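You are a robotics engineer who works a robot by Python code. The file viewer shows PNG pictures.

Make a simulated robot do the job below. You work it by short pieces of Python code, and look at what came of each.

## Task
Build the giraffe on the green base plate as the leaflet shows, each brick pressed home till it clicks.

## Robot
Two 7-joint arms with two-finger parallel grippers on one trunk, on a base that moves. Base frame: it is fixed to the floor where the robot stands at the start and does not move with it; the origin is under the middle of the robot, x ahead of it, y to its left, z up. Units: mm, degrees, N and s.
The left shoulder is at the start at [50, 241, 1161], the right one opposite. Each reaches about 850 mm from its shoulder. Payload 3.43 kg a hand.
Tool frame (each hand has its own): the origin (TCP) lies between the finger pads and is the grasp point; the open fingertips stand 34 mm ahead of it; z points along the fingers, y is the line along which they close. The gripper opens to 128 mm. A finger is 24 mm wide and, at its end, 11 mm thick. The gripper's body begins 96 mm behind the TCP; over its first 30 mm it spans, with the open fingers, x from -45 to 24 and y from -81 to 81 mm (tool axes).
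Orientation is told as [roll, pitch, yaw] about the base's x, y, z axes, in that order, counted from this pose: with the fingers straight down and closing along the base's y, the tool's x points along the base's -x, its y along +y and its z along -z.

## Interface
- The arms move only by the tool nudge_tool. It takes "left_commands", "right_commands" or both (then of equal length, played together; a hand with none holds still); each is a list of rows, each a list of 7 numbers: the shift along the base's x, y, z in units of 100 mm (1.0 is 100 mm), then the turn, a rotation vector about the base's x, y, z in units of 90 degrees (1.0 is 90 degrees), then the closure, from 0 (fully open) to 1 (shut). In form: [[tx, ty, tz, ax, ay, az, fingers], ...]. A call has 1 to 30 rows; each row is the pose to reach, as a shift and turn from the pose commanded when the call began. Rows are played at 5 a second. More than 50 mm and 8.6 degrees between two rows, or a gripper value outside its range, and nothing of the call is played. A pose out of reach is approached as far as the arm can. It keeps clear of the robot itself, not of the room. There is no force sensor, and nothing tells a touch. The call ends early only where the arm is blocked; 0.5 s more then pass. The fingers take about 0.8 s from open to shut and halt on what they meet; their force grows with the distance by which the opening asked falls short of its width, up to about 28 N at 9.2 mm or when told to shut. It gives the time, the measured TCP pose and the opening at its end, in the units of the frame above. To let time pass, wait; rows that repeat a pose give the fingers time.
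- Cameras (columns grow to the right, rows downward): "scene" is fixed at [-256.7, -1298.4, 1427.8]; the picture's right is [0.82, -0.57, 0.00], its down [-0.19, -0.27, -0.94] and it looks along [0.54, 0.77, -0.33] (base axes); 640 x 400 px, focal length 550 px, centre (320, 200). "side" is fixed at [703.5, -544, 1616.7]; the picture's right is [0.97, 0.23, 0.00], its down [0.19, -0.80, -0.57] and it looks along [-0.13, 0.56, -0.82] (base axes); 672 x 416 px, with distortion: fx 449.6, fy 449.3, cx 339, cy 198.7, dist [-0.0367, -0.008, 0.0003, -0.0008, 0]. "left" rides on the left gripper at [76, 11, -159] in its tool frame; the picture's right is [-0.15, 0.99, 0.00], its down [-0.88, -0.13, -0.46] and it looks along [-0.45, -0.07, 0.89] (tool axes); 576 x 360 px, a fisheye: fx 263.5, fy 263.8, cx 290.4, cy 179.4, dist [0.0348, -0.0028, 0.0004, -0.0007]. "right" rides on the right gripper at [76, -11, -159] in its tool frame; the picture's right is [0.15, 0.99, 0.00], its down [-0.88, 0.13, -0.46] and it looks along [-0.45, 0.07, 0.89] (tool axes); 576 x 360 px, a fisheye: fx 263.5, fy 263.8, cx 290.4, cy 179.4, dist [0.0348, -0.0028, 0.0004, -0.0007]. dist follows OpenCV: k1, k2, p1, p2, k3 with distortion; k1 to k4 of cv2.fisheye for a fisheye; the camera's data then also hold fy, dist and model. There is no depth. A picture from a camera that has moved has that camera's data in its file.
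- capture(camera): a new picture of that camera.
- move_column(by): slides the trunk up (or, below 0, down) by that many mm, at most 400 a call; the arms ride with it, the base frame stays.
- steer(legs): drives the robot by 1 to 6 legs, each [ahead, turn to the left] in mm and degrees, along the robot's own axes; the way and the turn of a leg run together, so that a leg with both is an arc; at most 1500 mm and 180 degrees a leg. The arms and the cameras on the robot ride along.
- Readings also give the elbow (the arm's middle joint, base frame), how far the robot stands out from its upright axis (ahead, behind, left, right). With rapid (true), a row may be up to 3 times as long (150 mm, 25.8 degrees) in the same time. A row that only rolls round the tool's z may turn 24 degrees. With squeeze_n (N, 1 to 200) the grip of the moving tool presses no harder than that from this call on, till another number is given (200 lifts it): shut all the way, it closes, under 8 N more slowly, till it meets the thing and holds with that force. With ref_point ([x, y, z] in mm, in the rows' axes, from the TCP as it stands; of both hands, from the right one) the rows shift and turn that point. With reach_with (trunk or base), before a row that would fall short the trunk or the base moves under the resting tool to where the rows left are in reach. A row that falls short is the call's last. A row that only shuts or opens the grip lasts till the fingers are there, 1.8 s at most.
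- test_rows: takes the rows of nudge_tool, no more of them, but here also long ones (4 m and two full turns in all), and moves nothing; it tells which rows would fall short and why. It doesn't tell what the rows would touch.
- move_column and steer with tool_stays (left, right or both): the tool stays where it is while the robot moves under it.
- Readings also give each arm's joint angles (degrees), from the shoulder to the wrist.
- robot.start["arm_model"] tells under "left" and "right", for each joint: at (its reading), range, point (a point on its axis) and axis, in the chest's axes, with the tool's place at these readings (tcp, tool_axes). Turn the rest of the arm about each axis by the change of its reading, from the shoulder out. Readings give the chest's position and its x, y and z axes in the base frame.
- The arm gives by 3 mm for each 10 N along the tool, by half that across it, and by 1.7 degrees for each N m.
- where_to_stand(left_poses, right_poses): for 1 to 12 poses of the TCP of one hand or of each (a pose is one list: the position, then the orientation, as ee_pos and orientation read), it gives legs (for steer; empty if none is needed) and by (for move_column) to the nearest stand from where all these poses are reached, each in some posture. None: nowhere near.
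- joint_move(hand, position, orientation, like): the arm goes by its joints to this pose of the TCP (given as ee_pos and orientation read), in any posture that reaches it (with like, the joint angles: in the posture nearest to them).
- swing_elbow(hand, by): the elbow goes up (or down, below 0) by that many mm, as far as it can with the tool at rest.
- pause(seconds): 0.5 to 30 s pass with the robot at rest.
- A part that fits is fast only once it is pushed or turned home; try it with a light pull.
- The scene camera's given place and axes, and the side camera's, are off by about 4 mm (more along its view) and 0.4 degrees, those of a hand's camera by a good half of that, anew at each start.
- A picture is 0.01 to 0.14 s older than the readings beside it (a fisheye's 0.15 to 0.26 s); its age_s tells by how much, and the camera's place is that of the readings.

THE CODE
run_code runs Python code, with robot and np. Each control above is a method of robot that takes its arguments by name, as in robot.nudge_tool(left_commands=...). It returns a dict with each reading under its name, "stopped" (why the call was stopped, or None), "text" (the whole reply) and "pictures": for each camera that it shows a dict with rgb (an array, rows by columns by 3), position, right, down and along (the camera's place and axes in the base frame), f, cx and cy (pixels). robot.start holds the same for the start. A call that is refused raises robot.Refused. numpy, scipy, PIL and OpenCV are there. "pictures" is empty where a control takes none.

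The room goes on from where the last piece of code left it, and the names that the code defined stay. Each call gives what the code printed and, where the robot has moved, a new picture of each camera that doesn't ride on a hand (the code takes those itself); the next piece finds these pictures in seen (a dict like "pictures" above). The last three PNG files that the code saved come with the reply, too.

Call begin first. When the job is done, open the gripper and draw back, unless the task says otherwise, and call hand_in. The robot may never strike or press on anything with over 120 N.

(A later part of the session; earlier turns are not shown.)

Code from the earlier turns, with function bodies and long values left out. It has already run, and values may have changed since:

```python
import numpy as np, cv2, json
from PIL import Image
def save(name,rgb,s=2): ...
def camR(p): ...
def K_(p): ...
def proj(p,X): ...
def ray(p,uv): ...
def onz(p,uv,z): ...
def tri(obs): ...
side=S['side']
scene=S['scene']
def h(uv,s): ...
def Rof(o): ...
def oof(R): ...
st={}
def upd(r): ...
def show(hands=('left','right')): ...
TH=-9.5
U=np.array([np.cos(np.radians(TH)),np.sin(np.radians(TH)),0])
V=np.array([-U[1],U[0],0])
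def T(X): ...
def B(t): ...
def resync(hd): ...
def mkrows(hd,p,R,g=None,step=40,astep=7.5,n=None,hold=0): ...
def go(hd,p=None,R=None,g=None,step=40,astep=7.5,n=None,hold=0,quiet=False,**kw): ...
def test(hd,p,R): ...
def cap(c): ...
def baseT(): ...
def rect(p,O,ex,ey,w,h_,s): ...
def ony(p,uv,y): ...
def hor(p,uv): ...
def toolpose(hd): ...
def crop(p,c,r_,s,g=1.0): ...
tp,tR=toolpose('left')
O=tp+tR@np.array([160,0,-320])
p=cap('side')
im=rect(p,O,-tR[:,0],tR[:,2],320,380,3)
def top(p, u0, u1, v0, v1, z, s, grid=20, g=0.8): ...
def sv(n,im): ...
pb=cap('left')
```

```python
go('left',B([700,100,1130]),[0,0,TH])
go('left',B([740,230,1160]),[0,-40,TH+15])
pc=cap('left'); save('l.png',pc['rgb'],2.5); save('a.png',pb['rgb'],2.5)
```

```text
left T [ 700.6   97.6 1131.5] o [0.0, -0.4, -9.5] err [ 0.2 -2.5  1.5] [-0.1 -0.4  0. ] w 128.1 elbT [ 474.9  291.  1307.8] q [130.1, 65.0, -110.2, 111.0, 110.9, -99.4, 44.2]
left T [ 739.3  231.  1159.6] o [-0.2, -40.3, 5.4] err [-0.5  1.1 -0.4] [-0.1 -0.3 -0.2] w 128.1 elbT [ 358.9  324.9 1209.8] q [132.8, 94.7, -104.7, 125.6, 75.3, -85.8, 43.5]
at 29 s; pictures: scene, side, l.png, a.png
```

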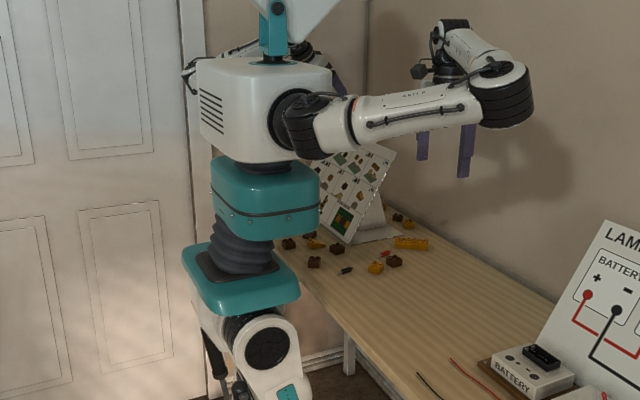

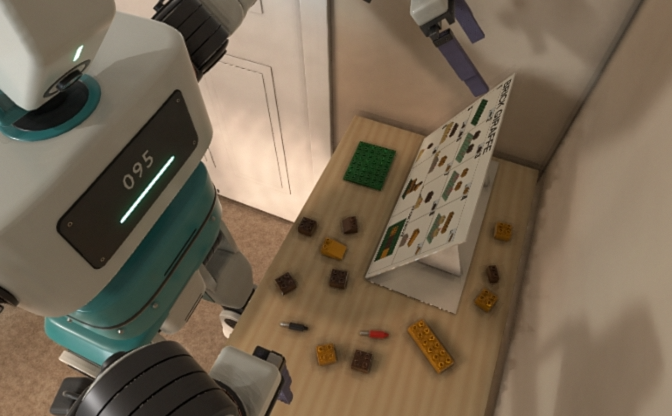

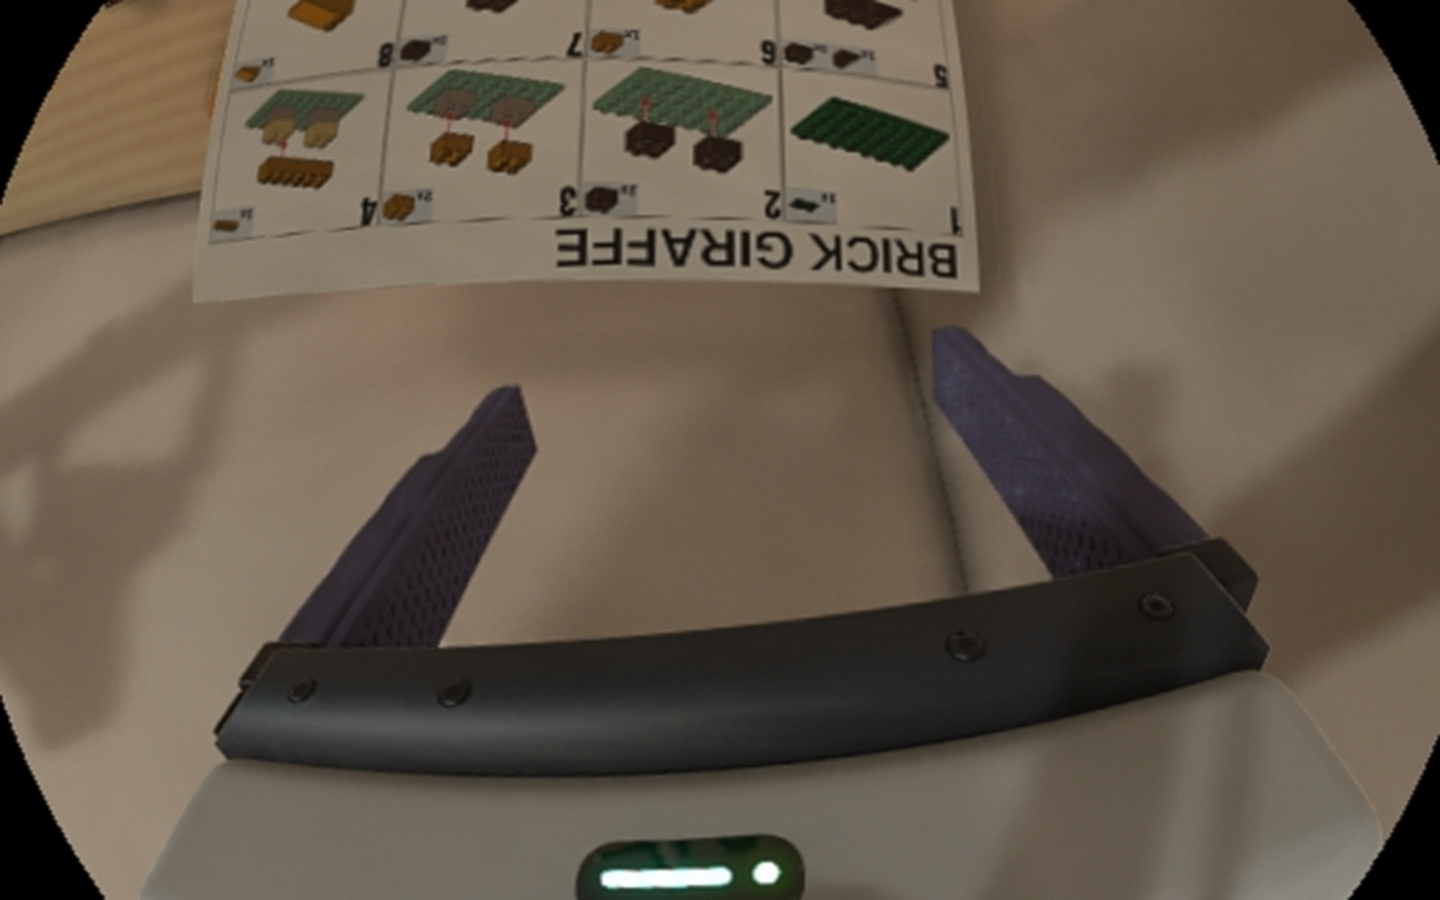

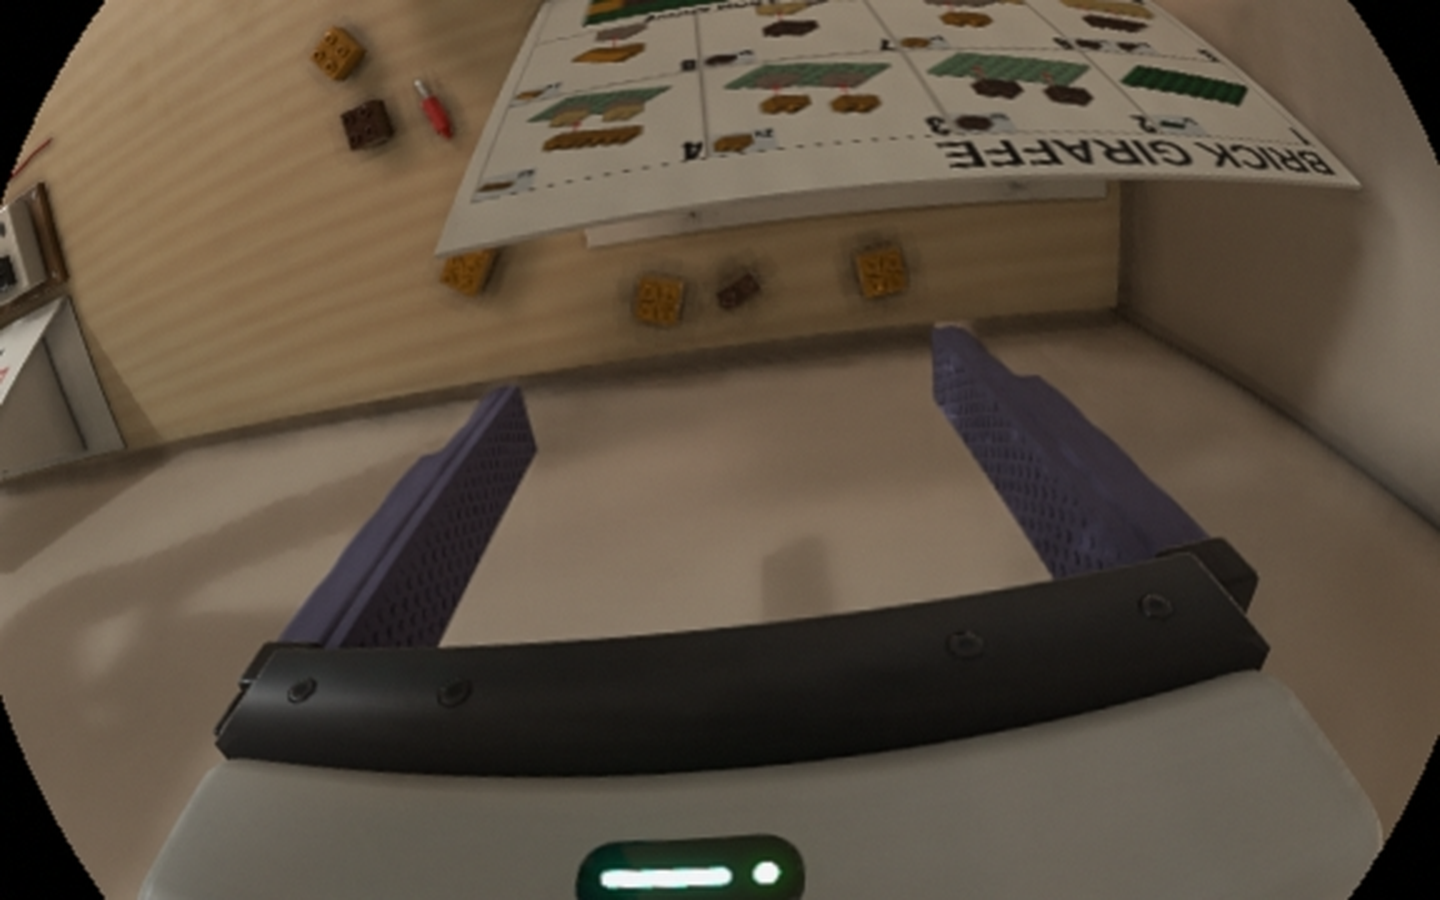

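```python
for a,b,c,d in [((192,303),(435,254),(1162,604),(397,153)),((980,292),(1361,187),(1287,183),(331,125))]:
    X,e=tri([(pc,h(a,2.5)),(pb,h(b,2.5))]); print(T(X),e)
    X,e=tri([(pc,h(a,2.5)),(pb,h(b,2.5)),(side,h(c,2.5)),(scene,d)]); print(T(X),e)
lines=[hor(pc,h((897,295),2.5)),hor(pc,h((966,585),2.5)),hor(pb,h((1135,322),2.5)),hor(pb,h((1435,527),2.5)),hor(side,h((1605,3),2.5)),hor(side,h((1358,420),2.5)),hor(scene,(371,10))]
for o,d in lines: print(o,np.degrees(np.arctan2(d[1],d[0])),[ (v,round(o[0]+d[0]/d[1]*(v-o[1]),1)) for v in (400,410,420,430)])
print('table corner',T(onz(pb,h([(1116,307),(1120,185),(600,368),(200,432)],2.5),760)))
print('fin',[T(scene['position'])+T(d)*((50-T(scene['position'])[1])/T(d)[1]) for d in ray(scene,[(386.7,225),(379,191)])])
```

```text
[ 825.5  -25.7 1038.5] [array([-3.1,  0.4]), array([4.3, 0.8])]
[ 827.4  -32.6 1027.9] [array([-4.1, -4.9]), array([2.8, 2.2]), array([ 1. , -3.3]), array([ 1.6, -0.6])]
[ 830.8  393.1 1031.3] [array([-2.6, -2.9]), array([3.8, 1.2])]
[ 828.5  393.2 1028. ] [array([-2.5, -5.7]), array([ 2.1, -1.1]), array([ 1.2, -3. ]), array([ 1.5, -0.1])]
[579.5 200. ] 29.810121632349844 [(400, np.float64(928.6)), (410, np.float64(946.1)), (420, np.float64(963.5)), (430, np.float64(981.0))]
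[579.5 200. ] 30.05971874954029 [(400, np.float64(925.1)), (410, np.float64(942.4)), (420, np.float64(959.7)), (430, np.float64(977.0))]
[803.9  83.8] 61.90317279304827 [(400, np.float64(972.7)), (410, np.float64(978.0)), (420, np.float64(983.4)), (430, np.float64(988.7))]
[803.9  83.8] 61.70634830689698 [(400, np.float64(974.1)), (410, np.float64(979.5)), (420, np.float64(984.9)), (430, np.float64(990.2))]
[ 783.6 -420.4] 76.62284172764912 [(400, np.float64(978.7)), (410, np.float64(981.1)), (420, np.float64(983.5)), (430, np.float64(985.9))]
[ 783.6 -420.4] 76.96961894887089 [(400, np.float64(973.5)), (410, np.float64(975.8)), (420, np.float64(978.1)), (430, np.float64(980.4))]
[  -38.9 -1323. ] 59.485024264992795 [(400, np.float64(976.6)), (410, np.float64(982.5)), (420, np.float64(988.4)), (430, np.float64(994.3))]
table corner [[ 970.8  403.8  760. ]
 [ 863.5  404.8  760. ]
 [ 969.2  -48.6  760. ]
 [ 956.8 -510.1  760. ]]
fin [array([851.4,  50. , 768. ]), array([817.9,  50. , 887.1])]
at 29 s; pictures: none, as the robot has not moved
```

```python
def cap(c,wait=0.5):
    if wait: upd(robot.pause(seconds=wait))
    r=robot.capture(camera=c); p=r['pictures'][c]
    if c in('left','right'): p['tcp']=np.array(st[c+'_ee_pos']); p['ori']=np.array(st[c+'_orientation']); p['w']=st[c+'_grip_width']
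    return p
def W(w): return float(np.clip(1-w/128.,0,1))
go('left',B([720,60,1140]),[0,0,TH],g=W(60))
r=upd(robot.steer(legs=[[0,-15]])); sv('a.png',crop(cap('scene'),(270,300),(100,100),4)[0])
r=upd(robot.steer(legs=[[0,-15]])); show(); resync('left'); resync('right'); print(baseT())
sv('b.png',crop(cap('scene'),(270,300),(100,100),4)[0])
```

```text
left T [ 717.5   60.2 1140.8] o [-0.1, -0.1, -9.2] err [-2.4  0.7  0.8] [-0.1 -0.1  0.3] w 59.8 elbT [ 505.3  263.8 1333.5] q [130.6, 56.8, -111.4, 107.4, 114.2, -96.3, 47.5]
left [767.3, -263.5, 1142.1] [0.0, -0.2, -34.1] w 59.8 elb [700.1, 30.2, 1333.0] q [130.5, 56.9, -111.2, 107.3, 114.1, -96.4, 47.0]
right [468.9, -639.8, 1130.6] [0.2, -0.2, -33.9] w 128.1 elb [220.8, -800.8, 1296.7] q [111.0, 50.0, -85.6, 117.2, -68.4, 101.3, -109.6]
base [270.6, -275.2, -33.3] out [457.0, 280.0, 560.0, 526.0] chest [269.9, -273.8, 1220.0] stopped stopped in leg 1: the robot was blocked (the scanner: something stands in the base's way); the commanded pose is now the measured one t 36.4
(array([ 312.3, -226.8]), -23.799999999999997)
at 37 s; pictures: scene, side, a.png, b.png
```

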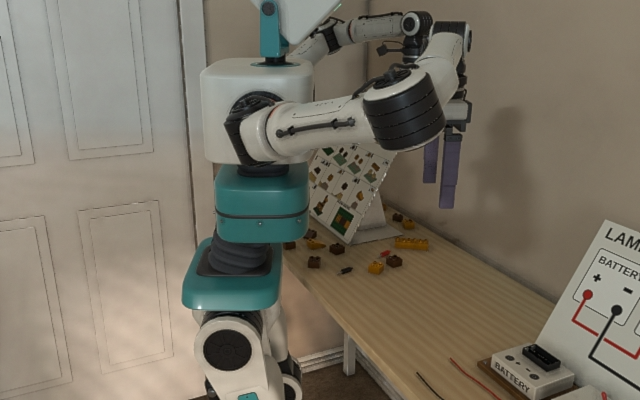

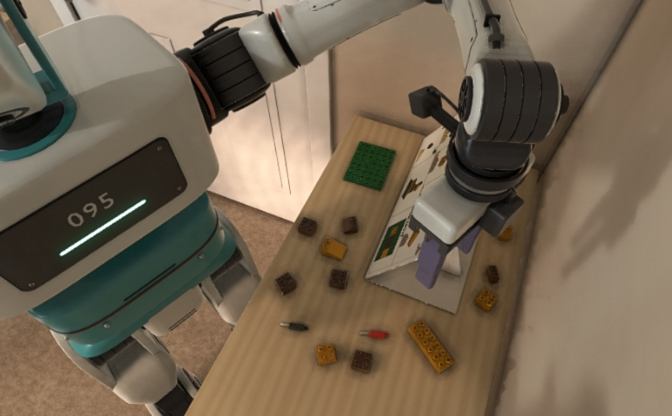

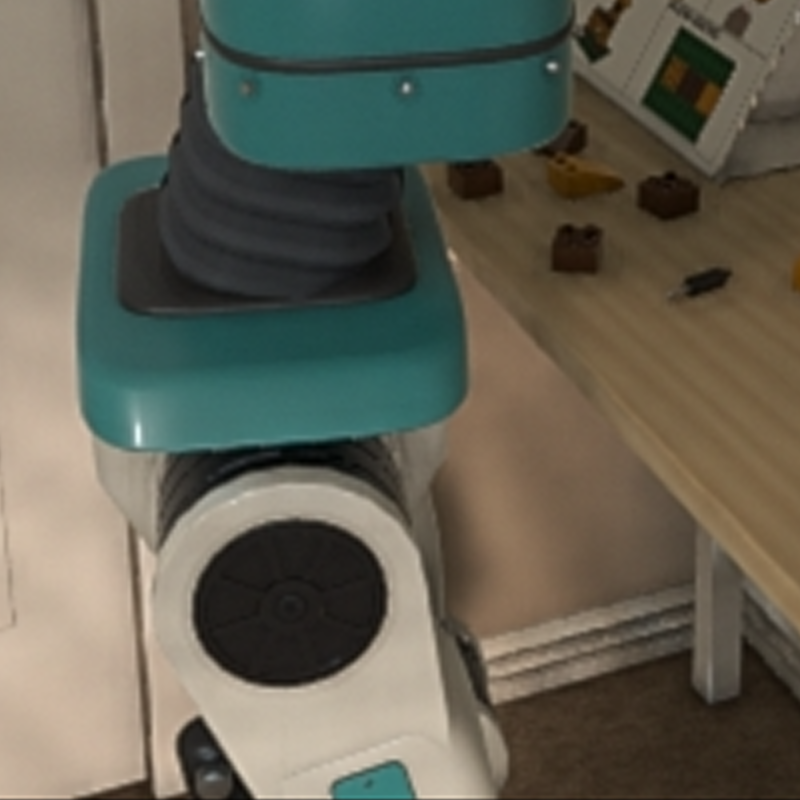

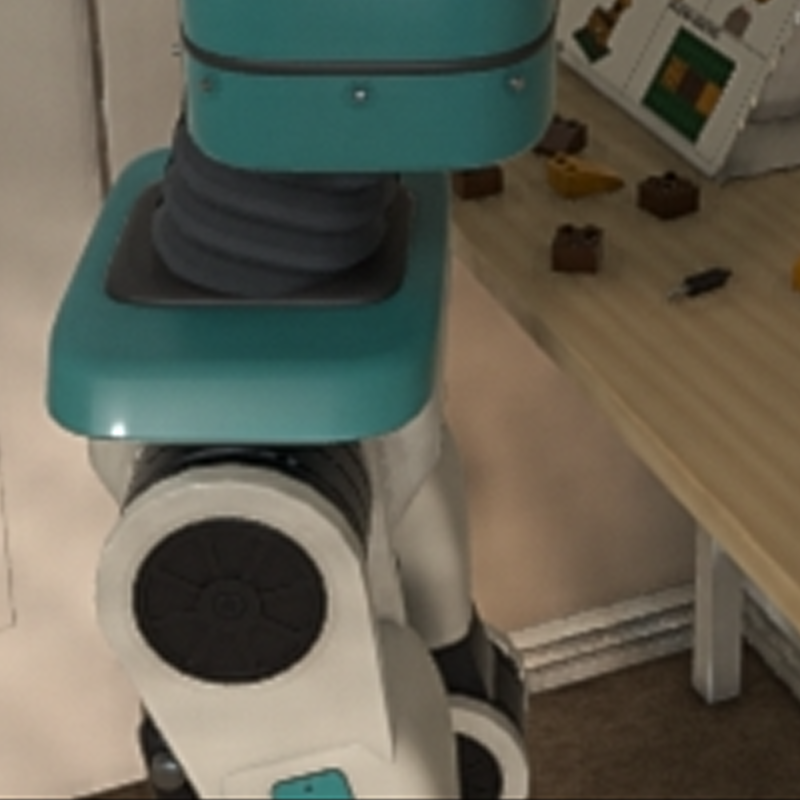

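```python
def segdist(a,b,c,d):
    t=np.linspace(0,1,60)[:,None]; P=a+(b-a)*t; Q=c+(d-c)*np.linspace(0,1,200)[:,None]
    D=np.linalg.norm(P[:,None]-Q[None],axis=2); i=np.unravel_index(D.argmin(),D.shape); return D.min(),t[i[0],0]
E0=np.array([829,-34,1031.]); E1=np.array([829,394,1031.]); EB=np.array([677,-34,766.])
def clear(hd='left'):
    tp,tR=toolpose(hd); w=T(tp-236*tR[:,2]); e=T(st[hd+'_elbow'])
    d,t=segdist(w,e,E0,E1); c=T(tp+tR@np.array([80,11,-172.]))
    # camera to leaflet back
    n=np.array([0.866,0,-0.5]); dn=(c-E0)@n
    box=T(np.array([tp+tR@np.array(q) for q in [(-46,25,-160),(-46,-25,-160),(-46,25,-96),(-46,-25,-96),(-24,70,-140),(-24,-70,-140)]]))[:,0].max()
    return dict(forearm=round(d,1),t=round(t,2),cam_n=round(dn-16,1),cam_v=round(c[1]),cam_z=round(c[2]),wall=round(max(box,w[0]+38),1),chest=st['chest position'][2])
go('left',B([900,-110,1130]),[0,0,TH]); print(clear())
go('left',B([915,-110,1030]),[0,0,TH]); print(clear())
go('left',B([915,-110,950]),[0,0,TH]); print(clear())
r=upd(robot.swing_elbow(hand='left',by=100)); show(['left']); print(T(st['left_elbow']),clear())
```

```text
left T [ 900.4 -109.2 1126.6] o [-0.1, 0.2, -9.6] err [ 0.5  0.7 -3.4] [-0.1  0.2 -0.1] w 59.8 elbT [ 704.9  117.5 1332.6] q [125.2, 51.6, -115.8, 84.6, 110.9, -95.0, 52.6]
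{'forearm': np.float64(316.9), 't': np.float64(0.61), 'cam_n': np.float64(-156.9), 'cam_v': -98, 'cam_z': 1299, 'wall': np.float64(947.0), 'chest': 1218.9}
left T [ 913.9 -108.9 1028.6] o [0.1, 0.1, -9.9] err [-0.9  1.3 -1.4] [ 0.1  0.1 -0.4] w 59.8 elbT [ 721.5  116.3 1294.7] q [115.6, 53.2, -119.2, 87.1, 105.6, -82.9, 52.6]
{'forearm': np.float64(244.3), 't': np.float64(0.31), 'cam_n': np.float64(-96.3), 'cam_v': -98, 'cam_z': 1201, 'wall': np.float64(960.4), 'chest': 1218.3}
left T [ 916.9 -107.4  949.2] o [0.0, 0.1, -9.3] err [ 2.3  2.2 -0.8] [0.  0.1 0.2] w 59.8 elbT [ 731.6  113.6 1267.4] q [106.6, 52.7, -121.2, 86.6, 101.6, -73.0, 53.5]
{'forearm': np.float64(180.4), 't': np.float64(0.22), 'cam_n': np.float64(-54.1), 'cam_v': -97, 'cam_z': 1121, 'wall': np.float64(963.3), 'chest': 1221.2}
left [886.4, -258.5, 949.7] [-0.1, -0.1, -9.3] w 59.8 elb [732.0, -41.1, 1325.8] q [120.9, 43.9, -145.7, 86.8, 117.1, -60.7, 48.8]
base [270.6, -275.3, -33.3] out [555.0, 280.0, 520.0, 527.0] chest [269.8, -274.3, 1220.3] stopped None t 41.0
[ 728.7   80.3 1325.8] {'forearm': np.float64(190.4), 't': np.float64(0.1), 'cam_n': np.float64(-54.7), 'cam_v': -98, 'cam_z': 1122, 'wall': np.float64(962.8), 'chest': 1220.3}
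at 41 s; pictures: scene, side
```

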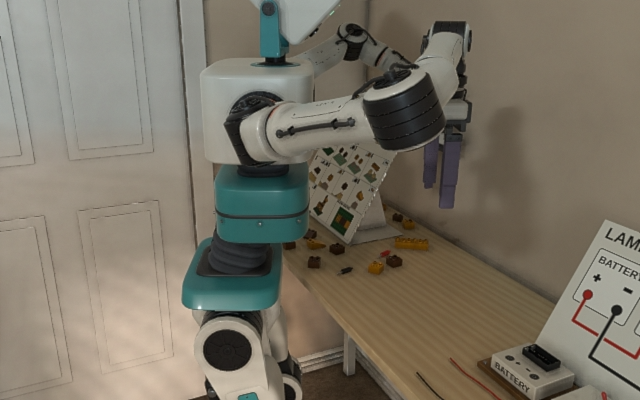

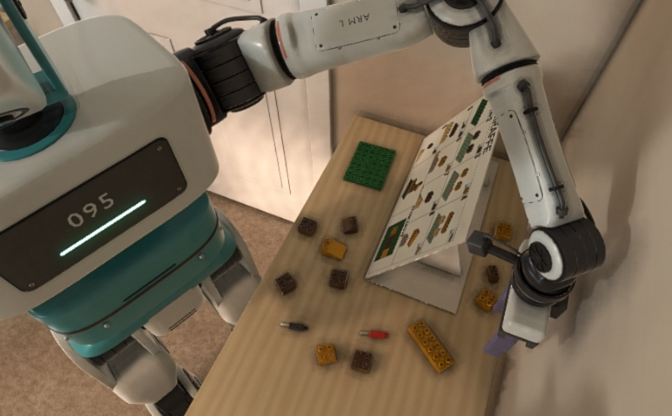

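```python
go('left',B([922,-100,880]),[0,0,TH]); print(clear())
go('left',B([923,-90,828]),[0,0,TH]); print(clear())
p=cap('left'); p1=p; save('l.png',p['rgb'][::-1,::-1].copy(),2.5)
sv('a.png',top(p,840,1000,-160,220,779,4))
sv('b.png',crop(cap('side',0),(480,270),(90,110),5)[0])
```

```text
left T [923.7 -97.3 878.3] o [-0.1, 0.0, -9.3] err [ 2.1  2.4 -1.7] [-0.1  0.   0.2] w 59.8 elbT [ 740.5   84.2 1268.7] q [106.3, 46.8, -136.8, 82.0, 108.5, -58.2, 49.2]
{'forearm': np.float64(130.7), 't': np.float64(0.17), 'cam_n': np.float64(-12.9), 'cam_v': -86, 'cam_z': 1050, 'wall': np.float64(969.8), 'chest': 1218.8}
left T [924.1 -89.5 827.9] o [-0.1, 0.0, -9.3] err [ 1.2  0.3 -0.1] [-0.1  0.   0.2] w 59.8 elbT [ 745.7   93.7 1219.5] q [94.3, 49.3, -126.4, 78.7, 100.5, -58.2, 49.5]
{'forearm': np.float64(88.3), 't': np.float64(0.24), 'cam_n': np.float64(12.6), 'cam_v': -78, 'cam_z': 1000, 'wall': np.float64(970.2), 'chest': 1214.9}
at 43 s; pictures: scene, side, l.png, a.png, b.png
```

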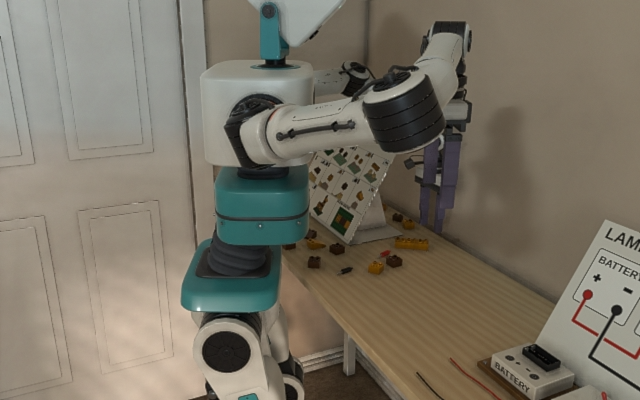

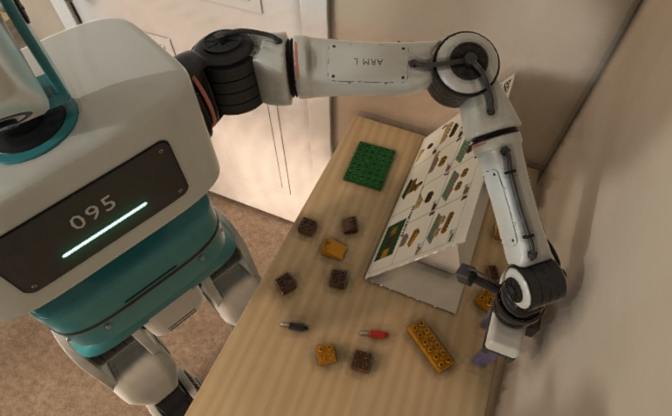

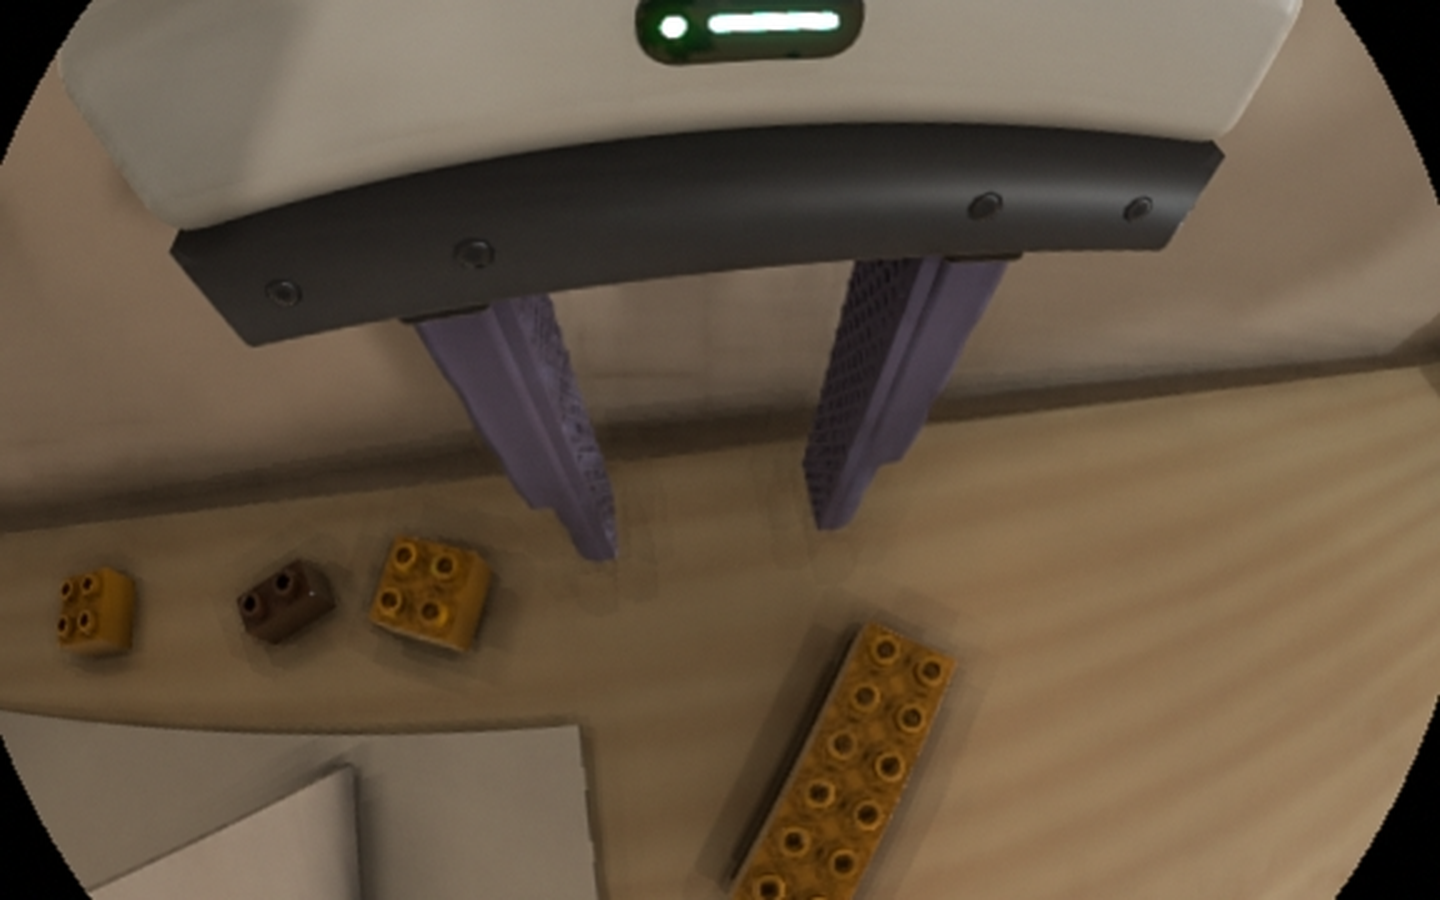

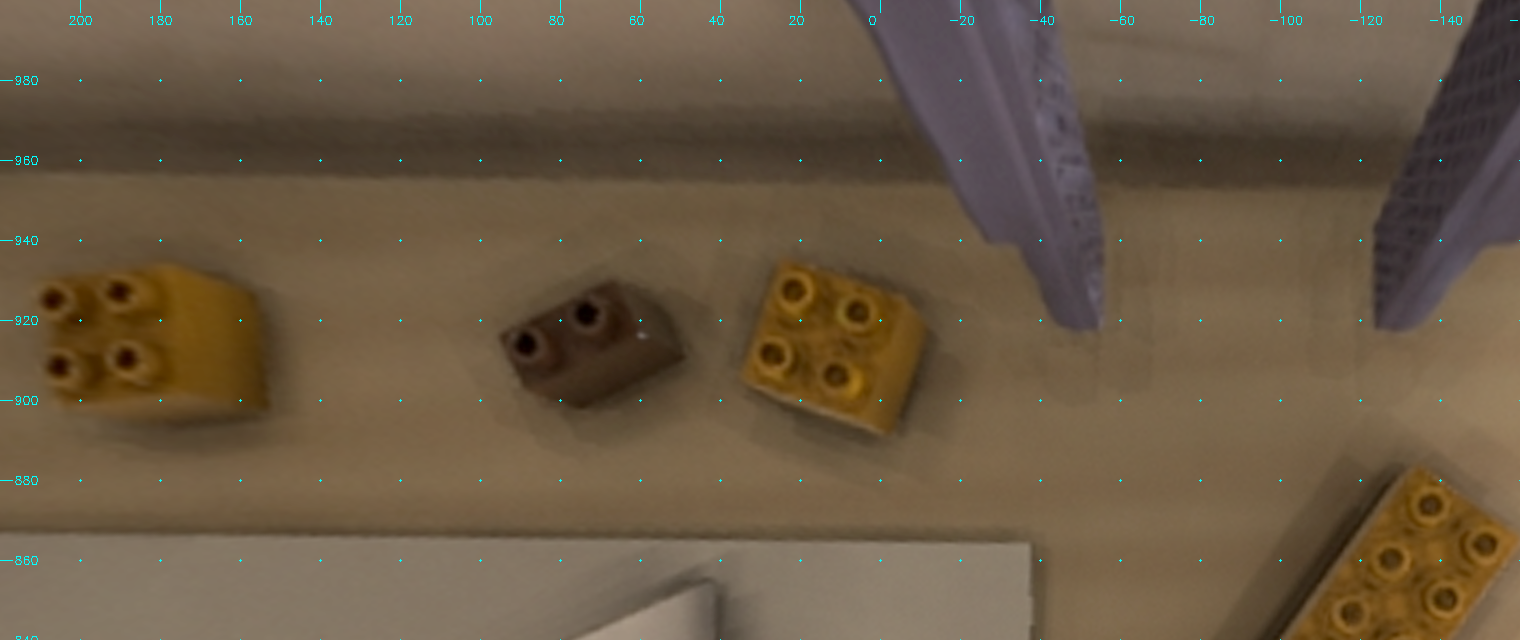

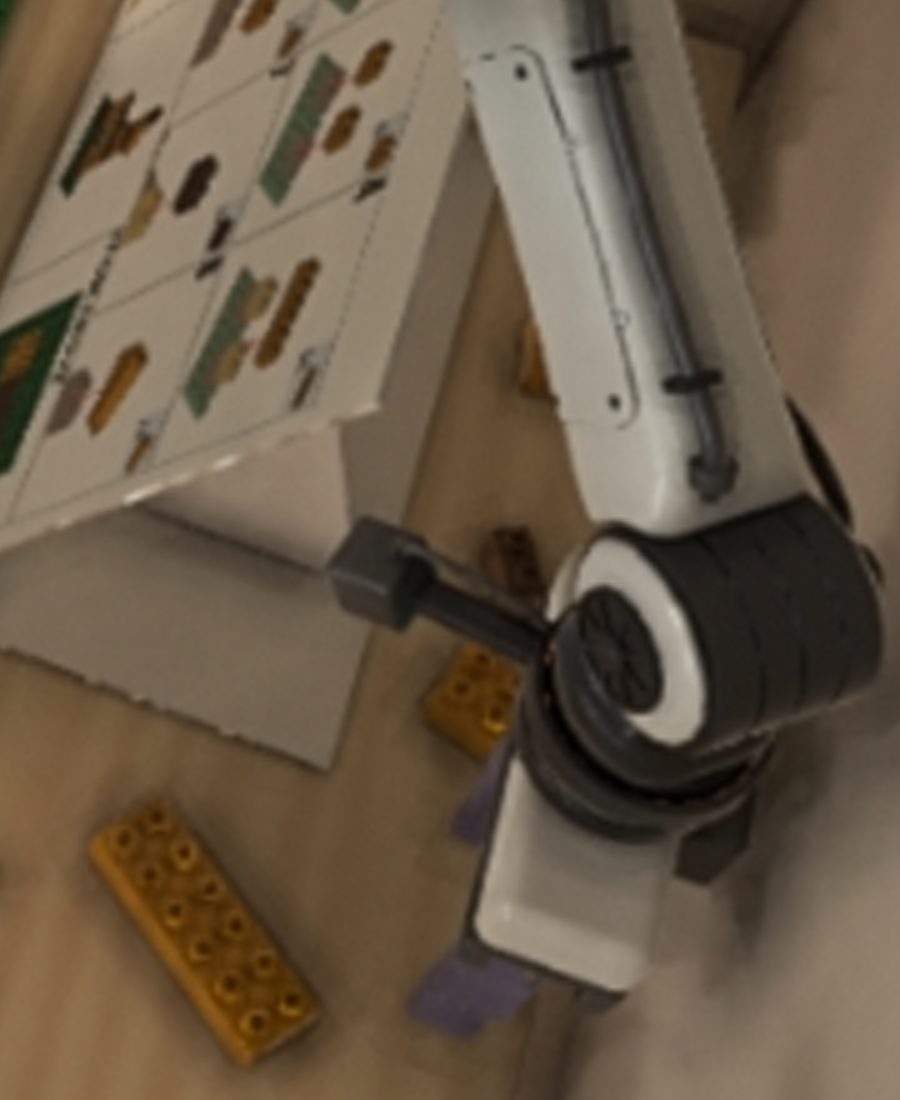

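```python
def up_elbow(): 
    r=upd(robot.swing_elbow(hand='left',by=80)); print('elbow',T(st['left_elbow']),clear())
up_elbow()
go('left',B([923,-40,823]),[0,0,TH-9],g=W(50),step=20); print(clear())
go('left',B([920,13,823]),[0,0,TH-18],step=20); print(clear())
p=cap('left'); p2=p; save('l.png',p['rgb'][::-1,::-1].copy(),2.5)
sv('a.png',top(p,870,970,-40,220,784,5))
sv('b.png',crop(cap('side',0),(480,250),(90,110),5)[0])
```

```text
elbow [ 750.1   61.8 1258.6] {'forearm': np.float64(96.2), 't': np.float64(0.2), 'cam_n': np.float64(12.7), 'cam_v': -77, 'cam_z': 999, 'wall': np.float64(970.0), 'chest': 1217.4}
left T [921.9 -39.2 823.3] o [-0.3, -0.1, -18.6] err [-0.9  1.   0.3] [-0.3  0.  -0.1] w 49.7 elbT [ 731.5  113.4 1233.6] q [100.4, 53.1, -137.2, 80.1, 105.7, -53.2, 33.8]
{'forearm': np.float64(83.5), 't': np.float64(0.19), 'cam_n': np.float64(15.4), 'cam_v': -15, 'cam_z': 995, 'wall': np.float64(971.2), 'chest': 1213.6}
left T [919.7  13.2 822.2] o [-0.4, -0.1, -27.8] err [-0.2  0.2 -0.8] [-0.4  0.1 -0.3] w 49.7 elbT [ 703.7  158.9 1211.2] q [94.3, 63.4, -125.9, 80.7, 98.2, -58.7, 20.0]
{'forearm': np.float64(74.7), 't': np.float64(0.22), 'cam_n': np.float64(18.4), 'cam_v': 50, 'cam_z': 994, 'wall': np.float64(971.3), 'chest': 1209.2}
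at 48 s; pictures: scene, side, l.png, a.png, b.png
```

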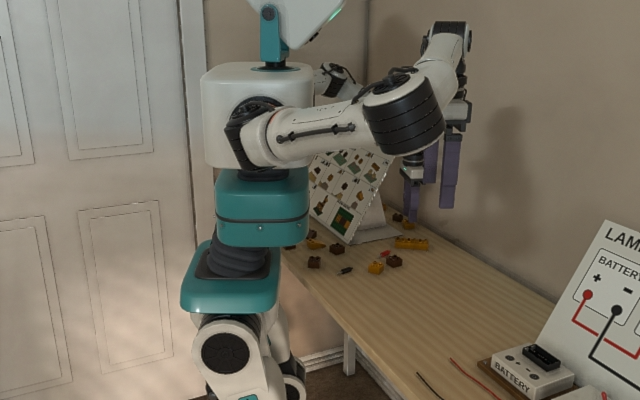

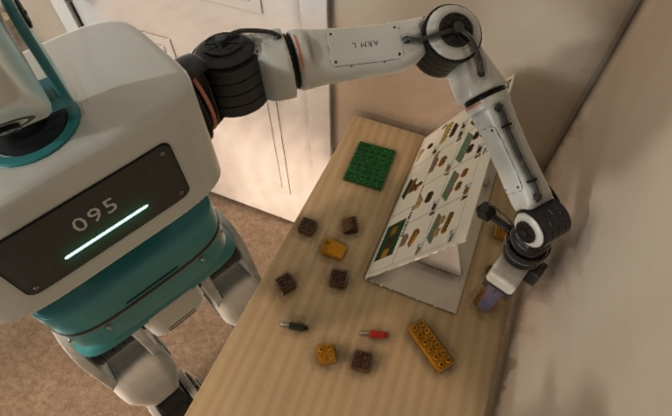

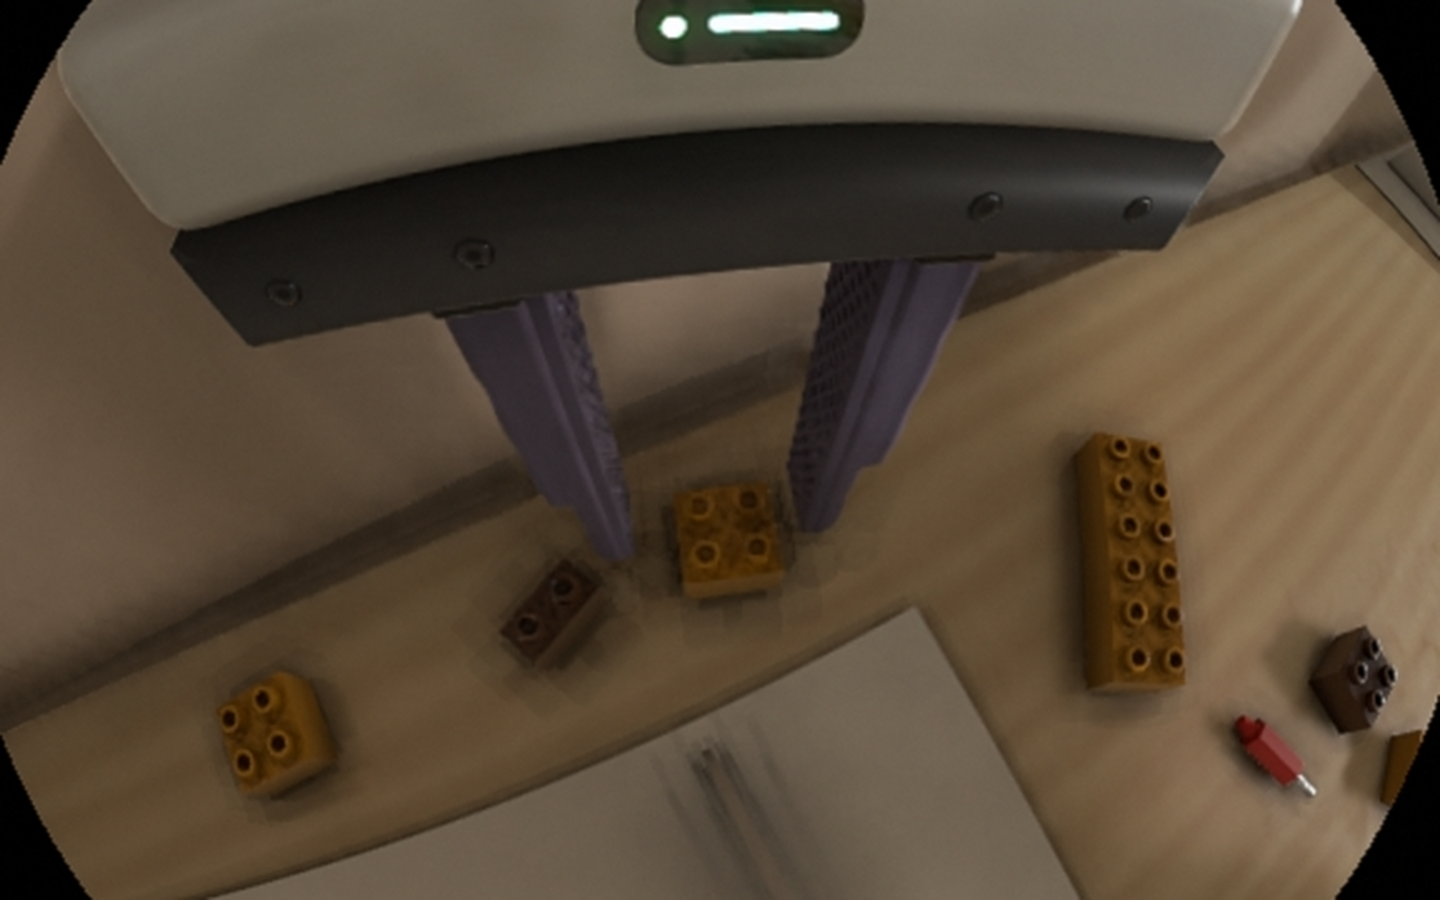

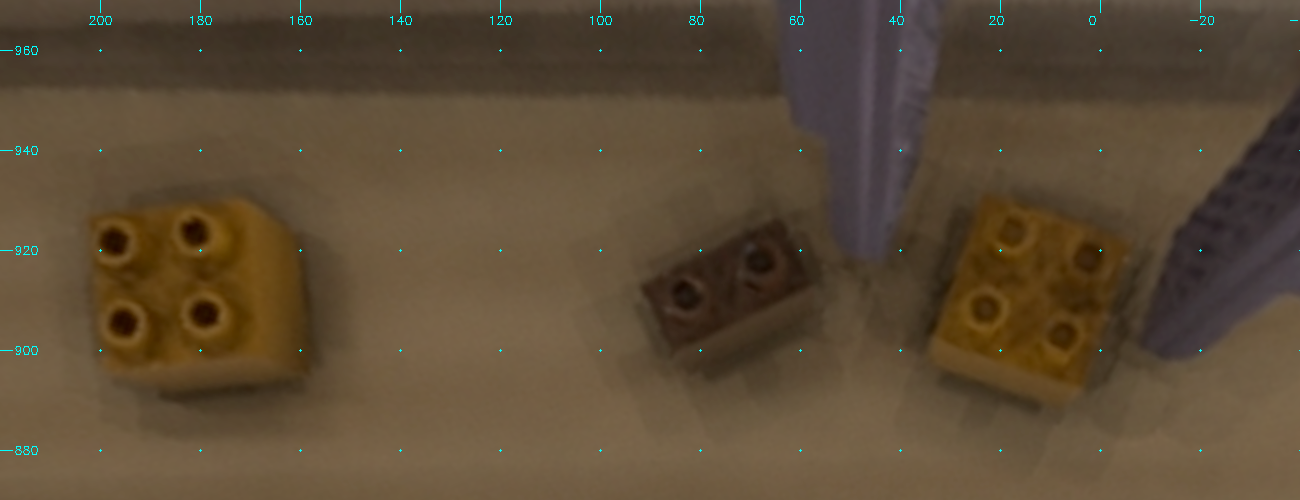

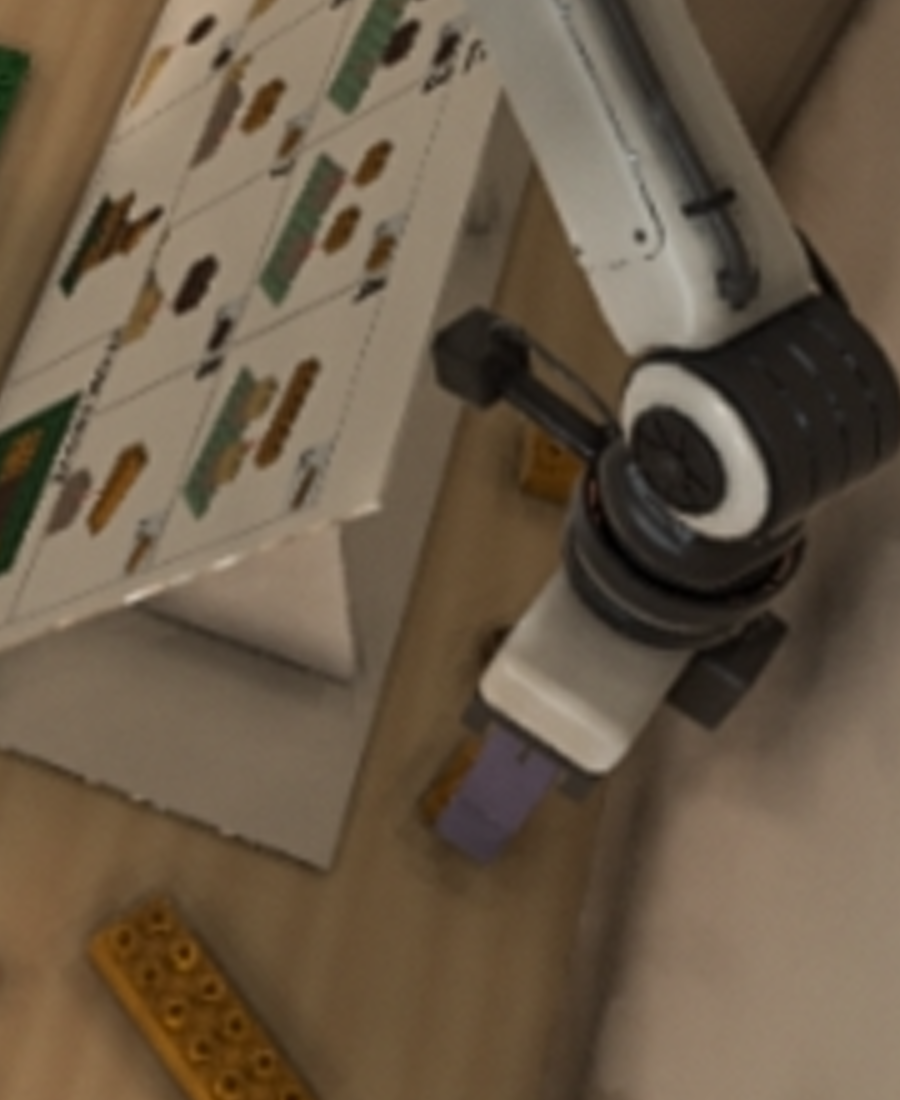

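```python
go('left',B([917,12.3,812]),[0,0,TH-19]); print(clear())
go('left',B([914.5,12.6,801]),[0,0,TH-19]); print(clear())
go('left',g=W(18),hold=3)
p=cap('left'); pg=p; sv('a.png',crop(p,(290,150),(110,80),6,0.7)[0][::-1,::-1])
go('left',B([918,12,812])); print(clear())
p=cap('left'); ph=p; sv('b.png',crop(p,(290,150),(110,80),6,0.7)[0][::-1,::-1])
```

```text
left T [916.5  12.3 810.3] o [-0.2, 0.0, -28.4] err [-0.5  0.1 -1.7] [-0.2  0.1  0.1] w 49.7 elbT [ 707.1  156.5 1207.4] q [92.6, 62.8, -125.8, 80.2, 98.0, -57.2, 19.4]
{'forearm': np.float64(65.7), 't': np.float64(0.22), 'cam_n': np.float64(21.9), 'cam_v': 49, 'cam_z': 982, 'wall': np.float64(968.3), 'chest': 1209.3}
left T [914.   14.9 800.1] o [-0.2, 0.1, -28.4] err [-0.1  2.3 -0.9] [-0.1  0.2  0.1] w 49.7 elbT [ 704.6  155.6 1200.3] q [91.1, 62.5, -125.8, 79.9, 97.8, -55.9, 19.6]
{'forearm': np.float64(56.8), 't': np.float64(0.24), 'cam_n': np.float64(25.0), 'cam_v': 52, 'cam_z': 972, 'wall': np.float64(966.0), 'chest': 1209.3}
left T [914.   14.8 800.1] o [-0.2, 0.1, -28.4] err [-0.1  2.2 -0.9] [-0.1  0.2  0.1] w 30.3 elbT [ 704.6  155.6 1200.3] q [91.1, 62.5, -125.8, 79.8, 97.8, -55.9, 19.5]
left T [917.6  12.2 811. ] o [-0.2, 0.1, -28.4] err [-0.4  0.3 -1. ] [-0.1  0.2  0.1] w 30.3 elbT [ 704.3  154.  1206. ] q [92.3, 62.7, -125.2, 79.9, 98.0, -57.6, 19.4]
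{'forearm': np.float64(66.1), 't': np.float64(0.24), 'cam_n': np.float64(22.6), 'cam_v': 49, 'cam_z': 983, 'wall': np.float64(969.6), 'chest': 1209.3}
at 52 s; pictures: scene, side, a.png, b.png
```

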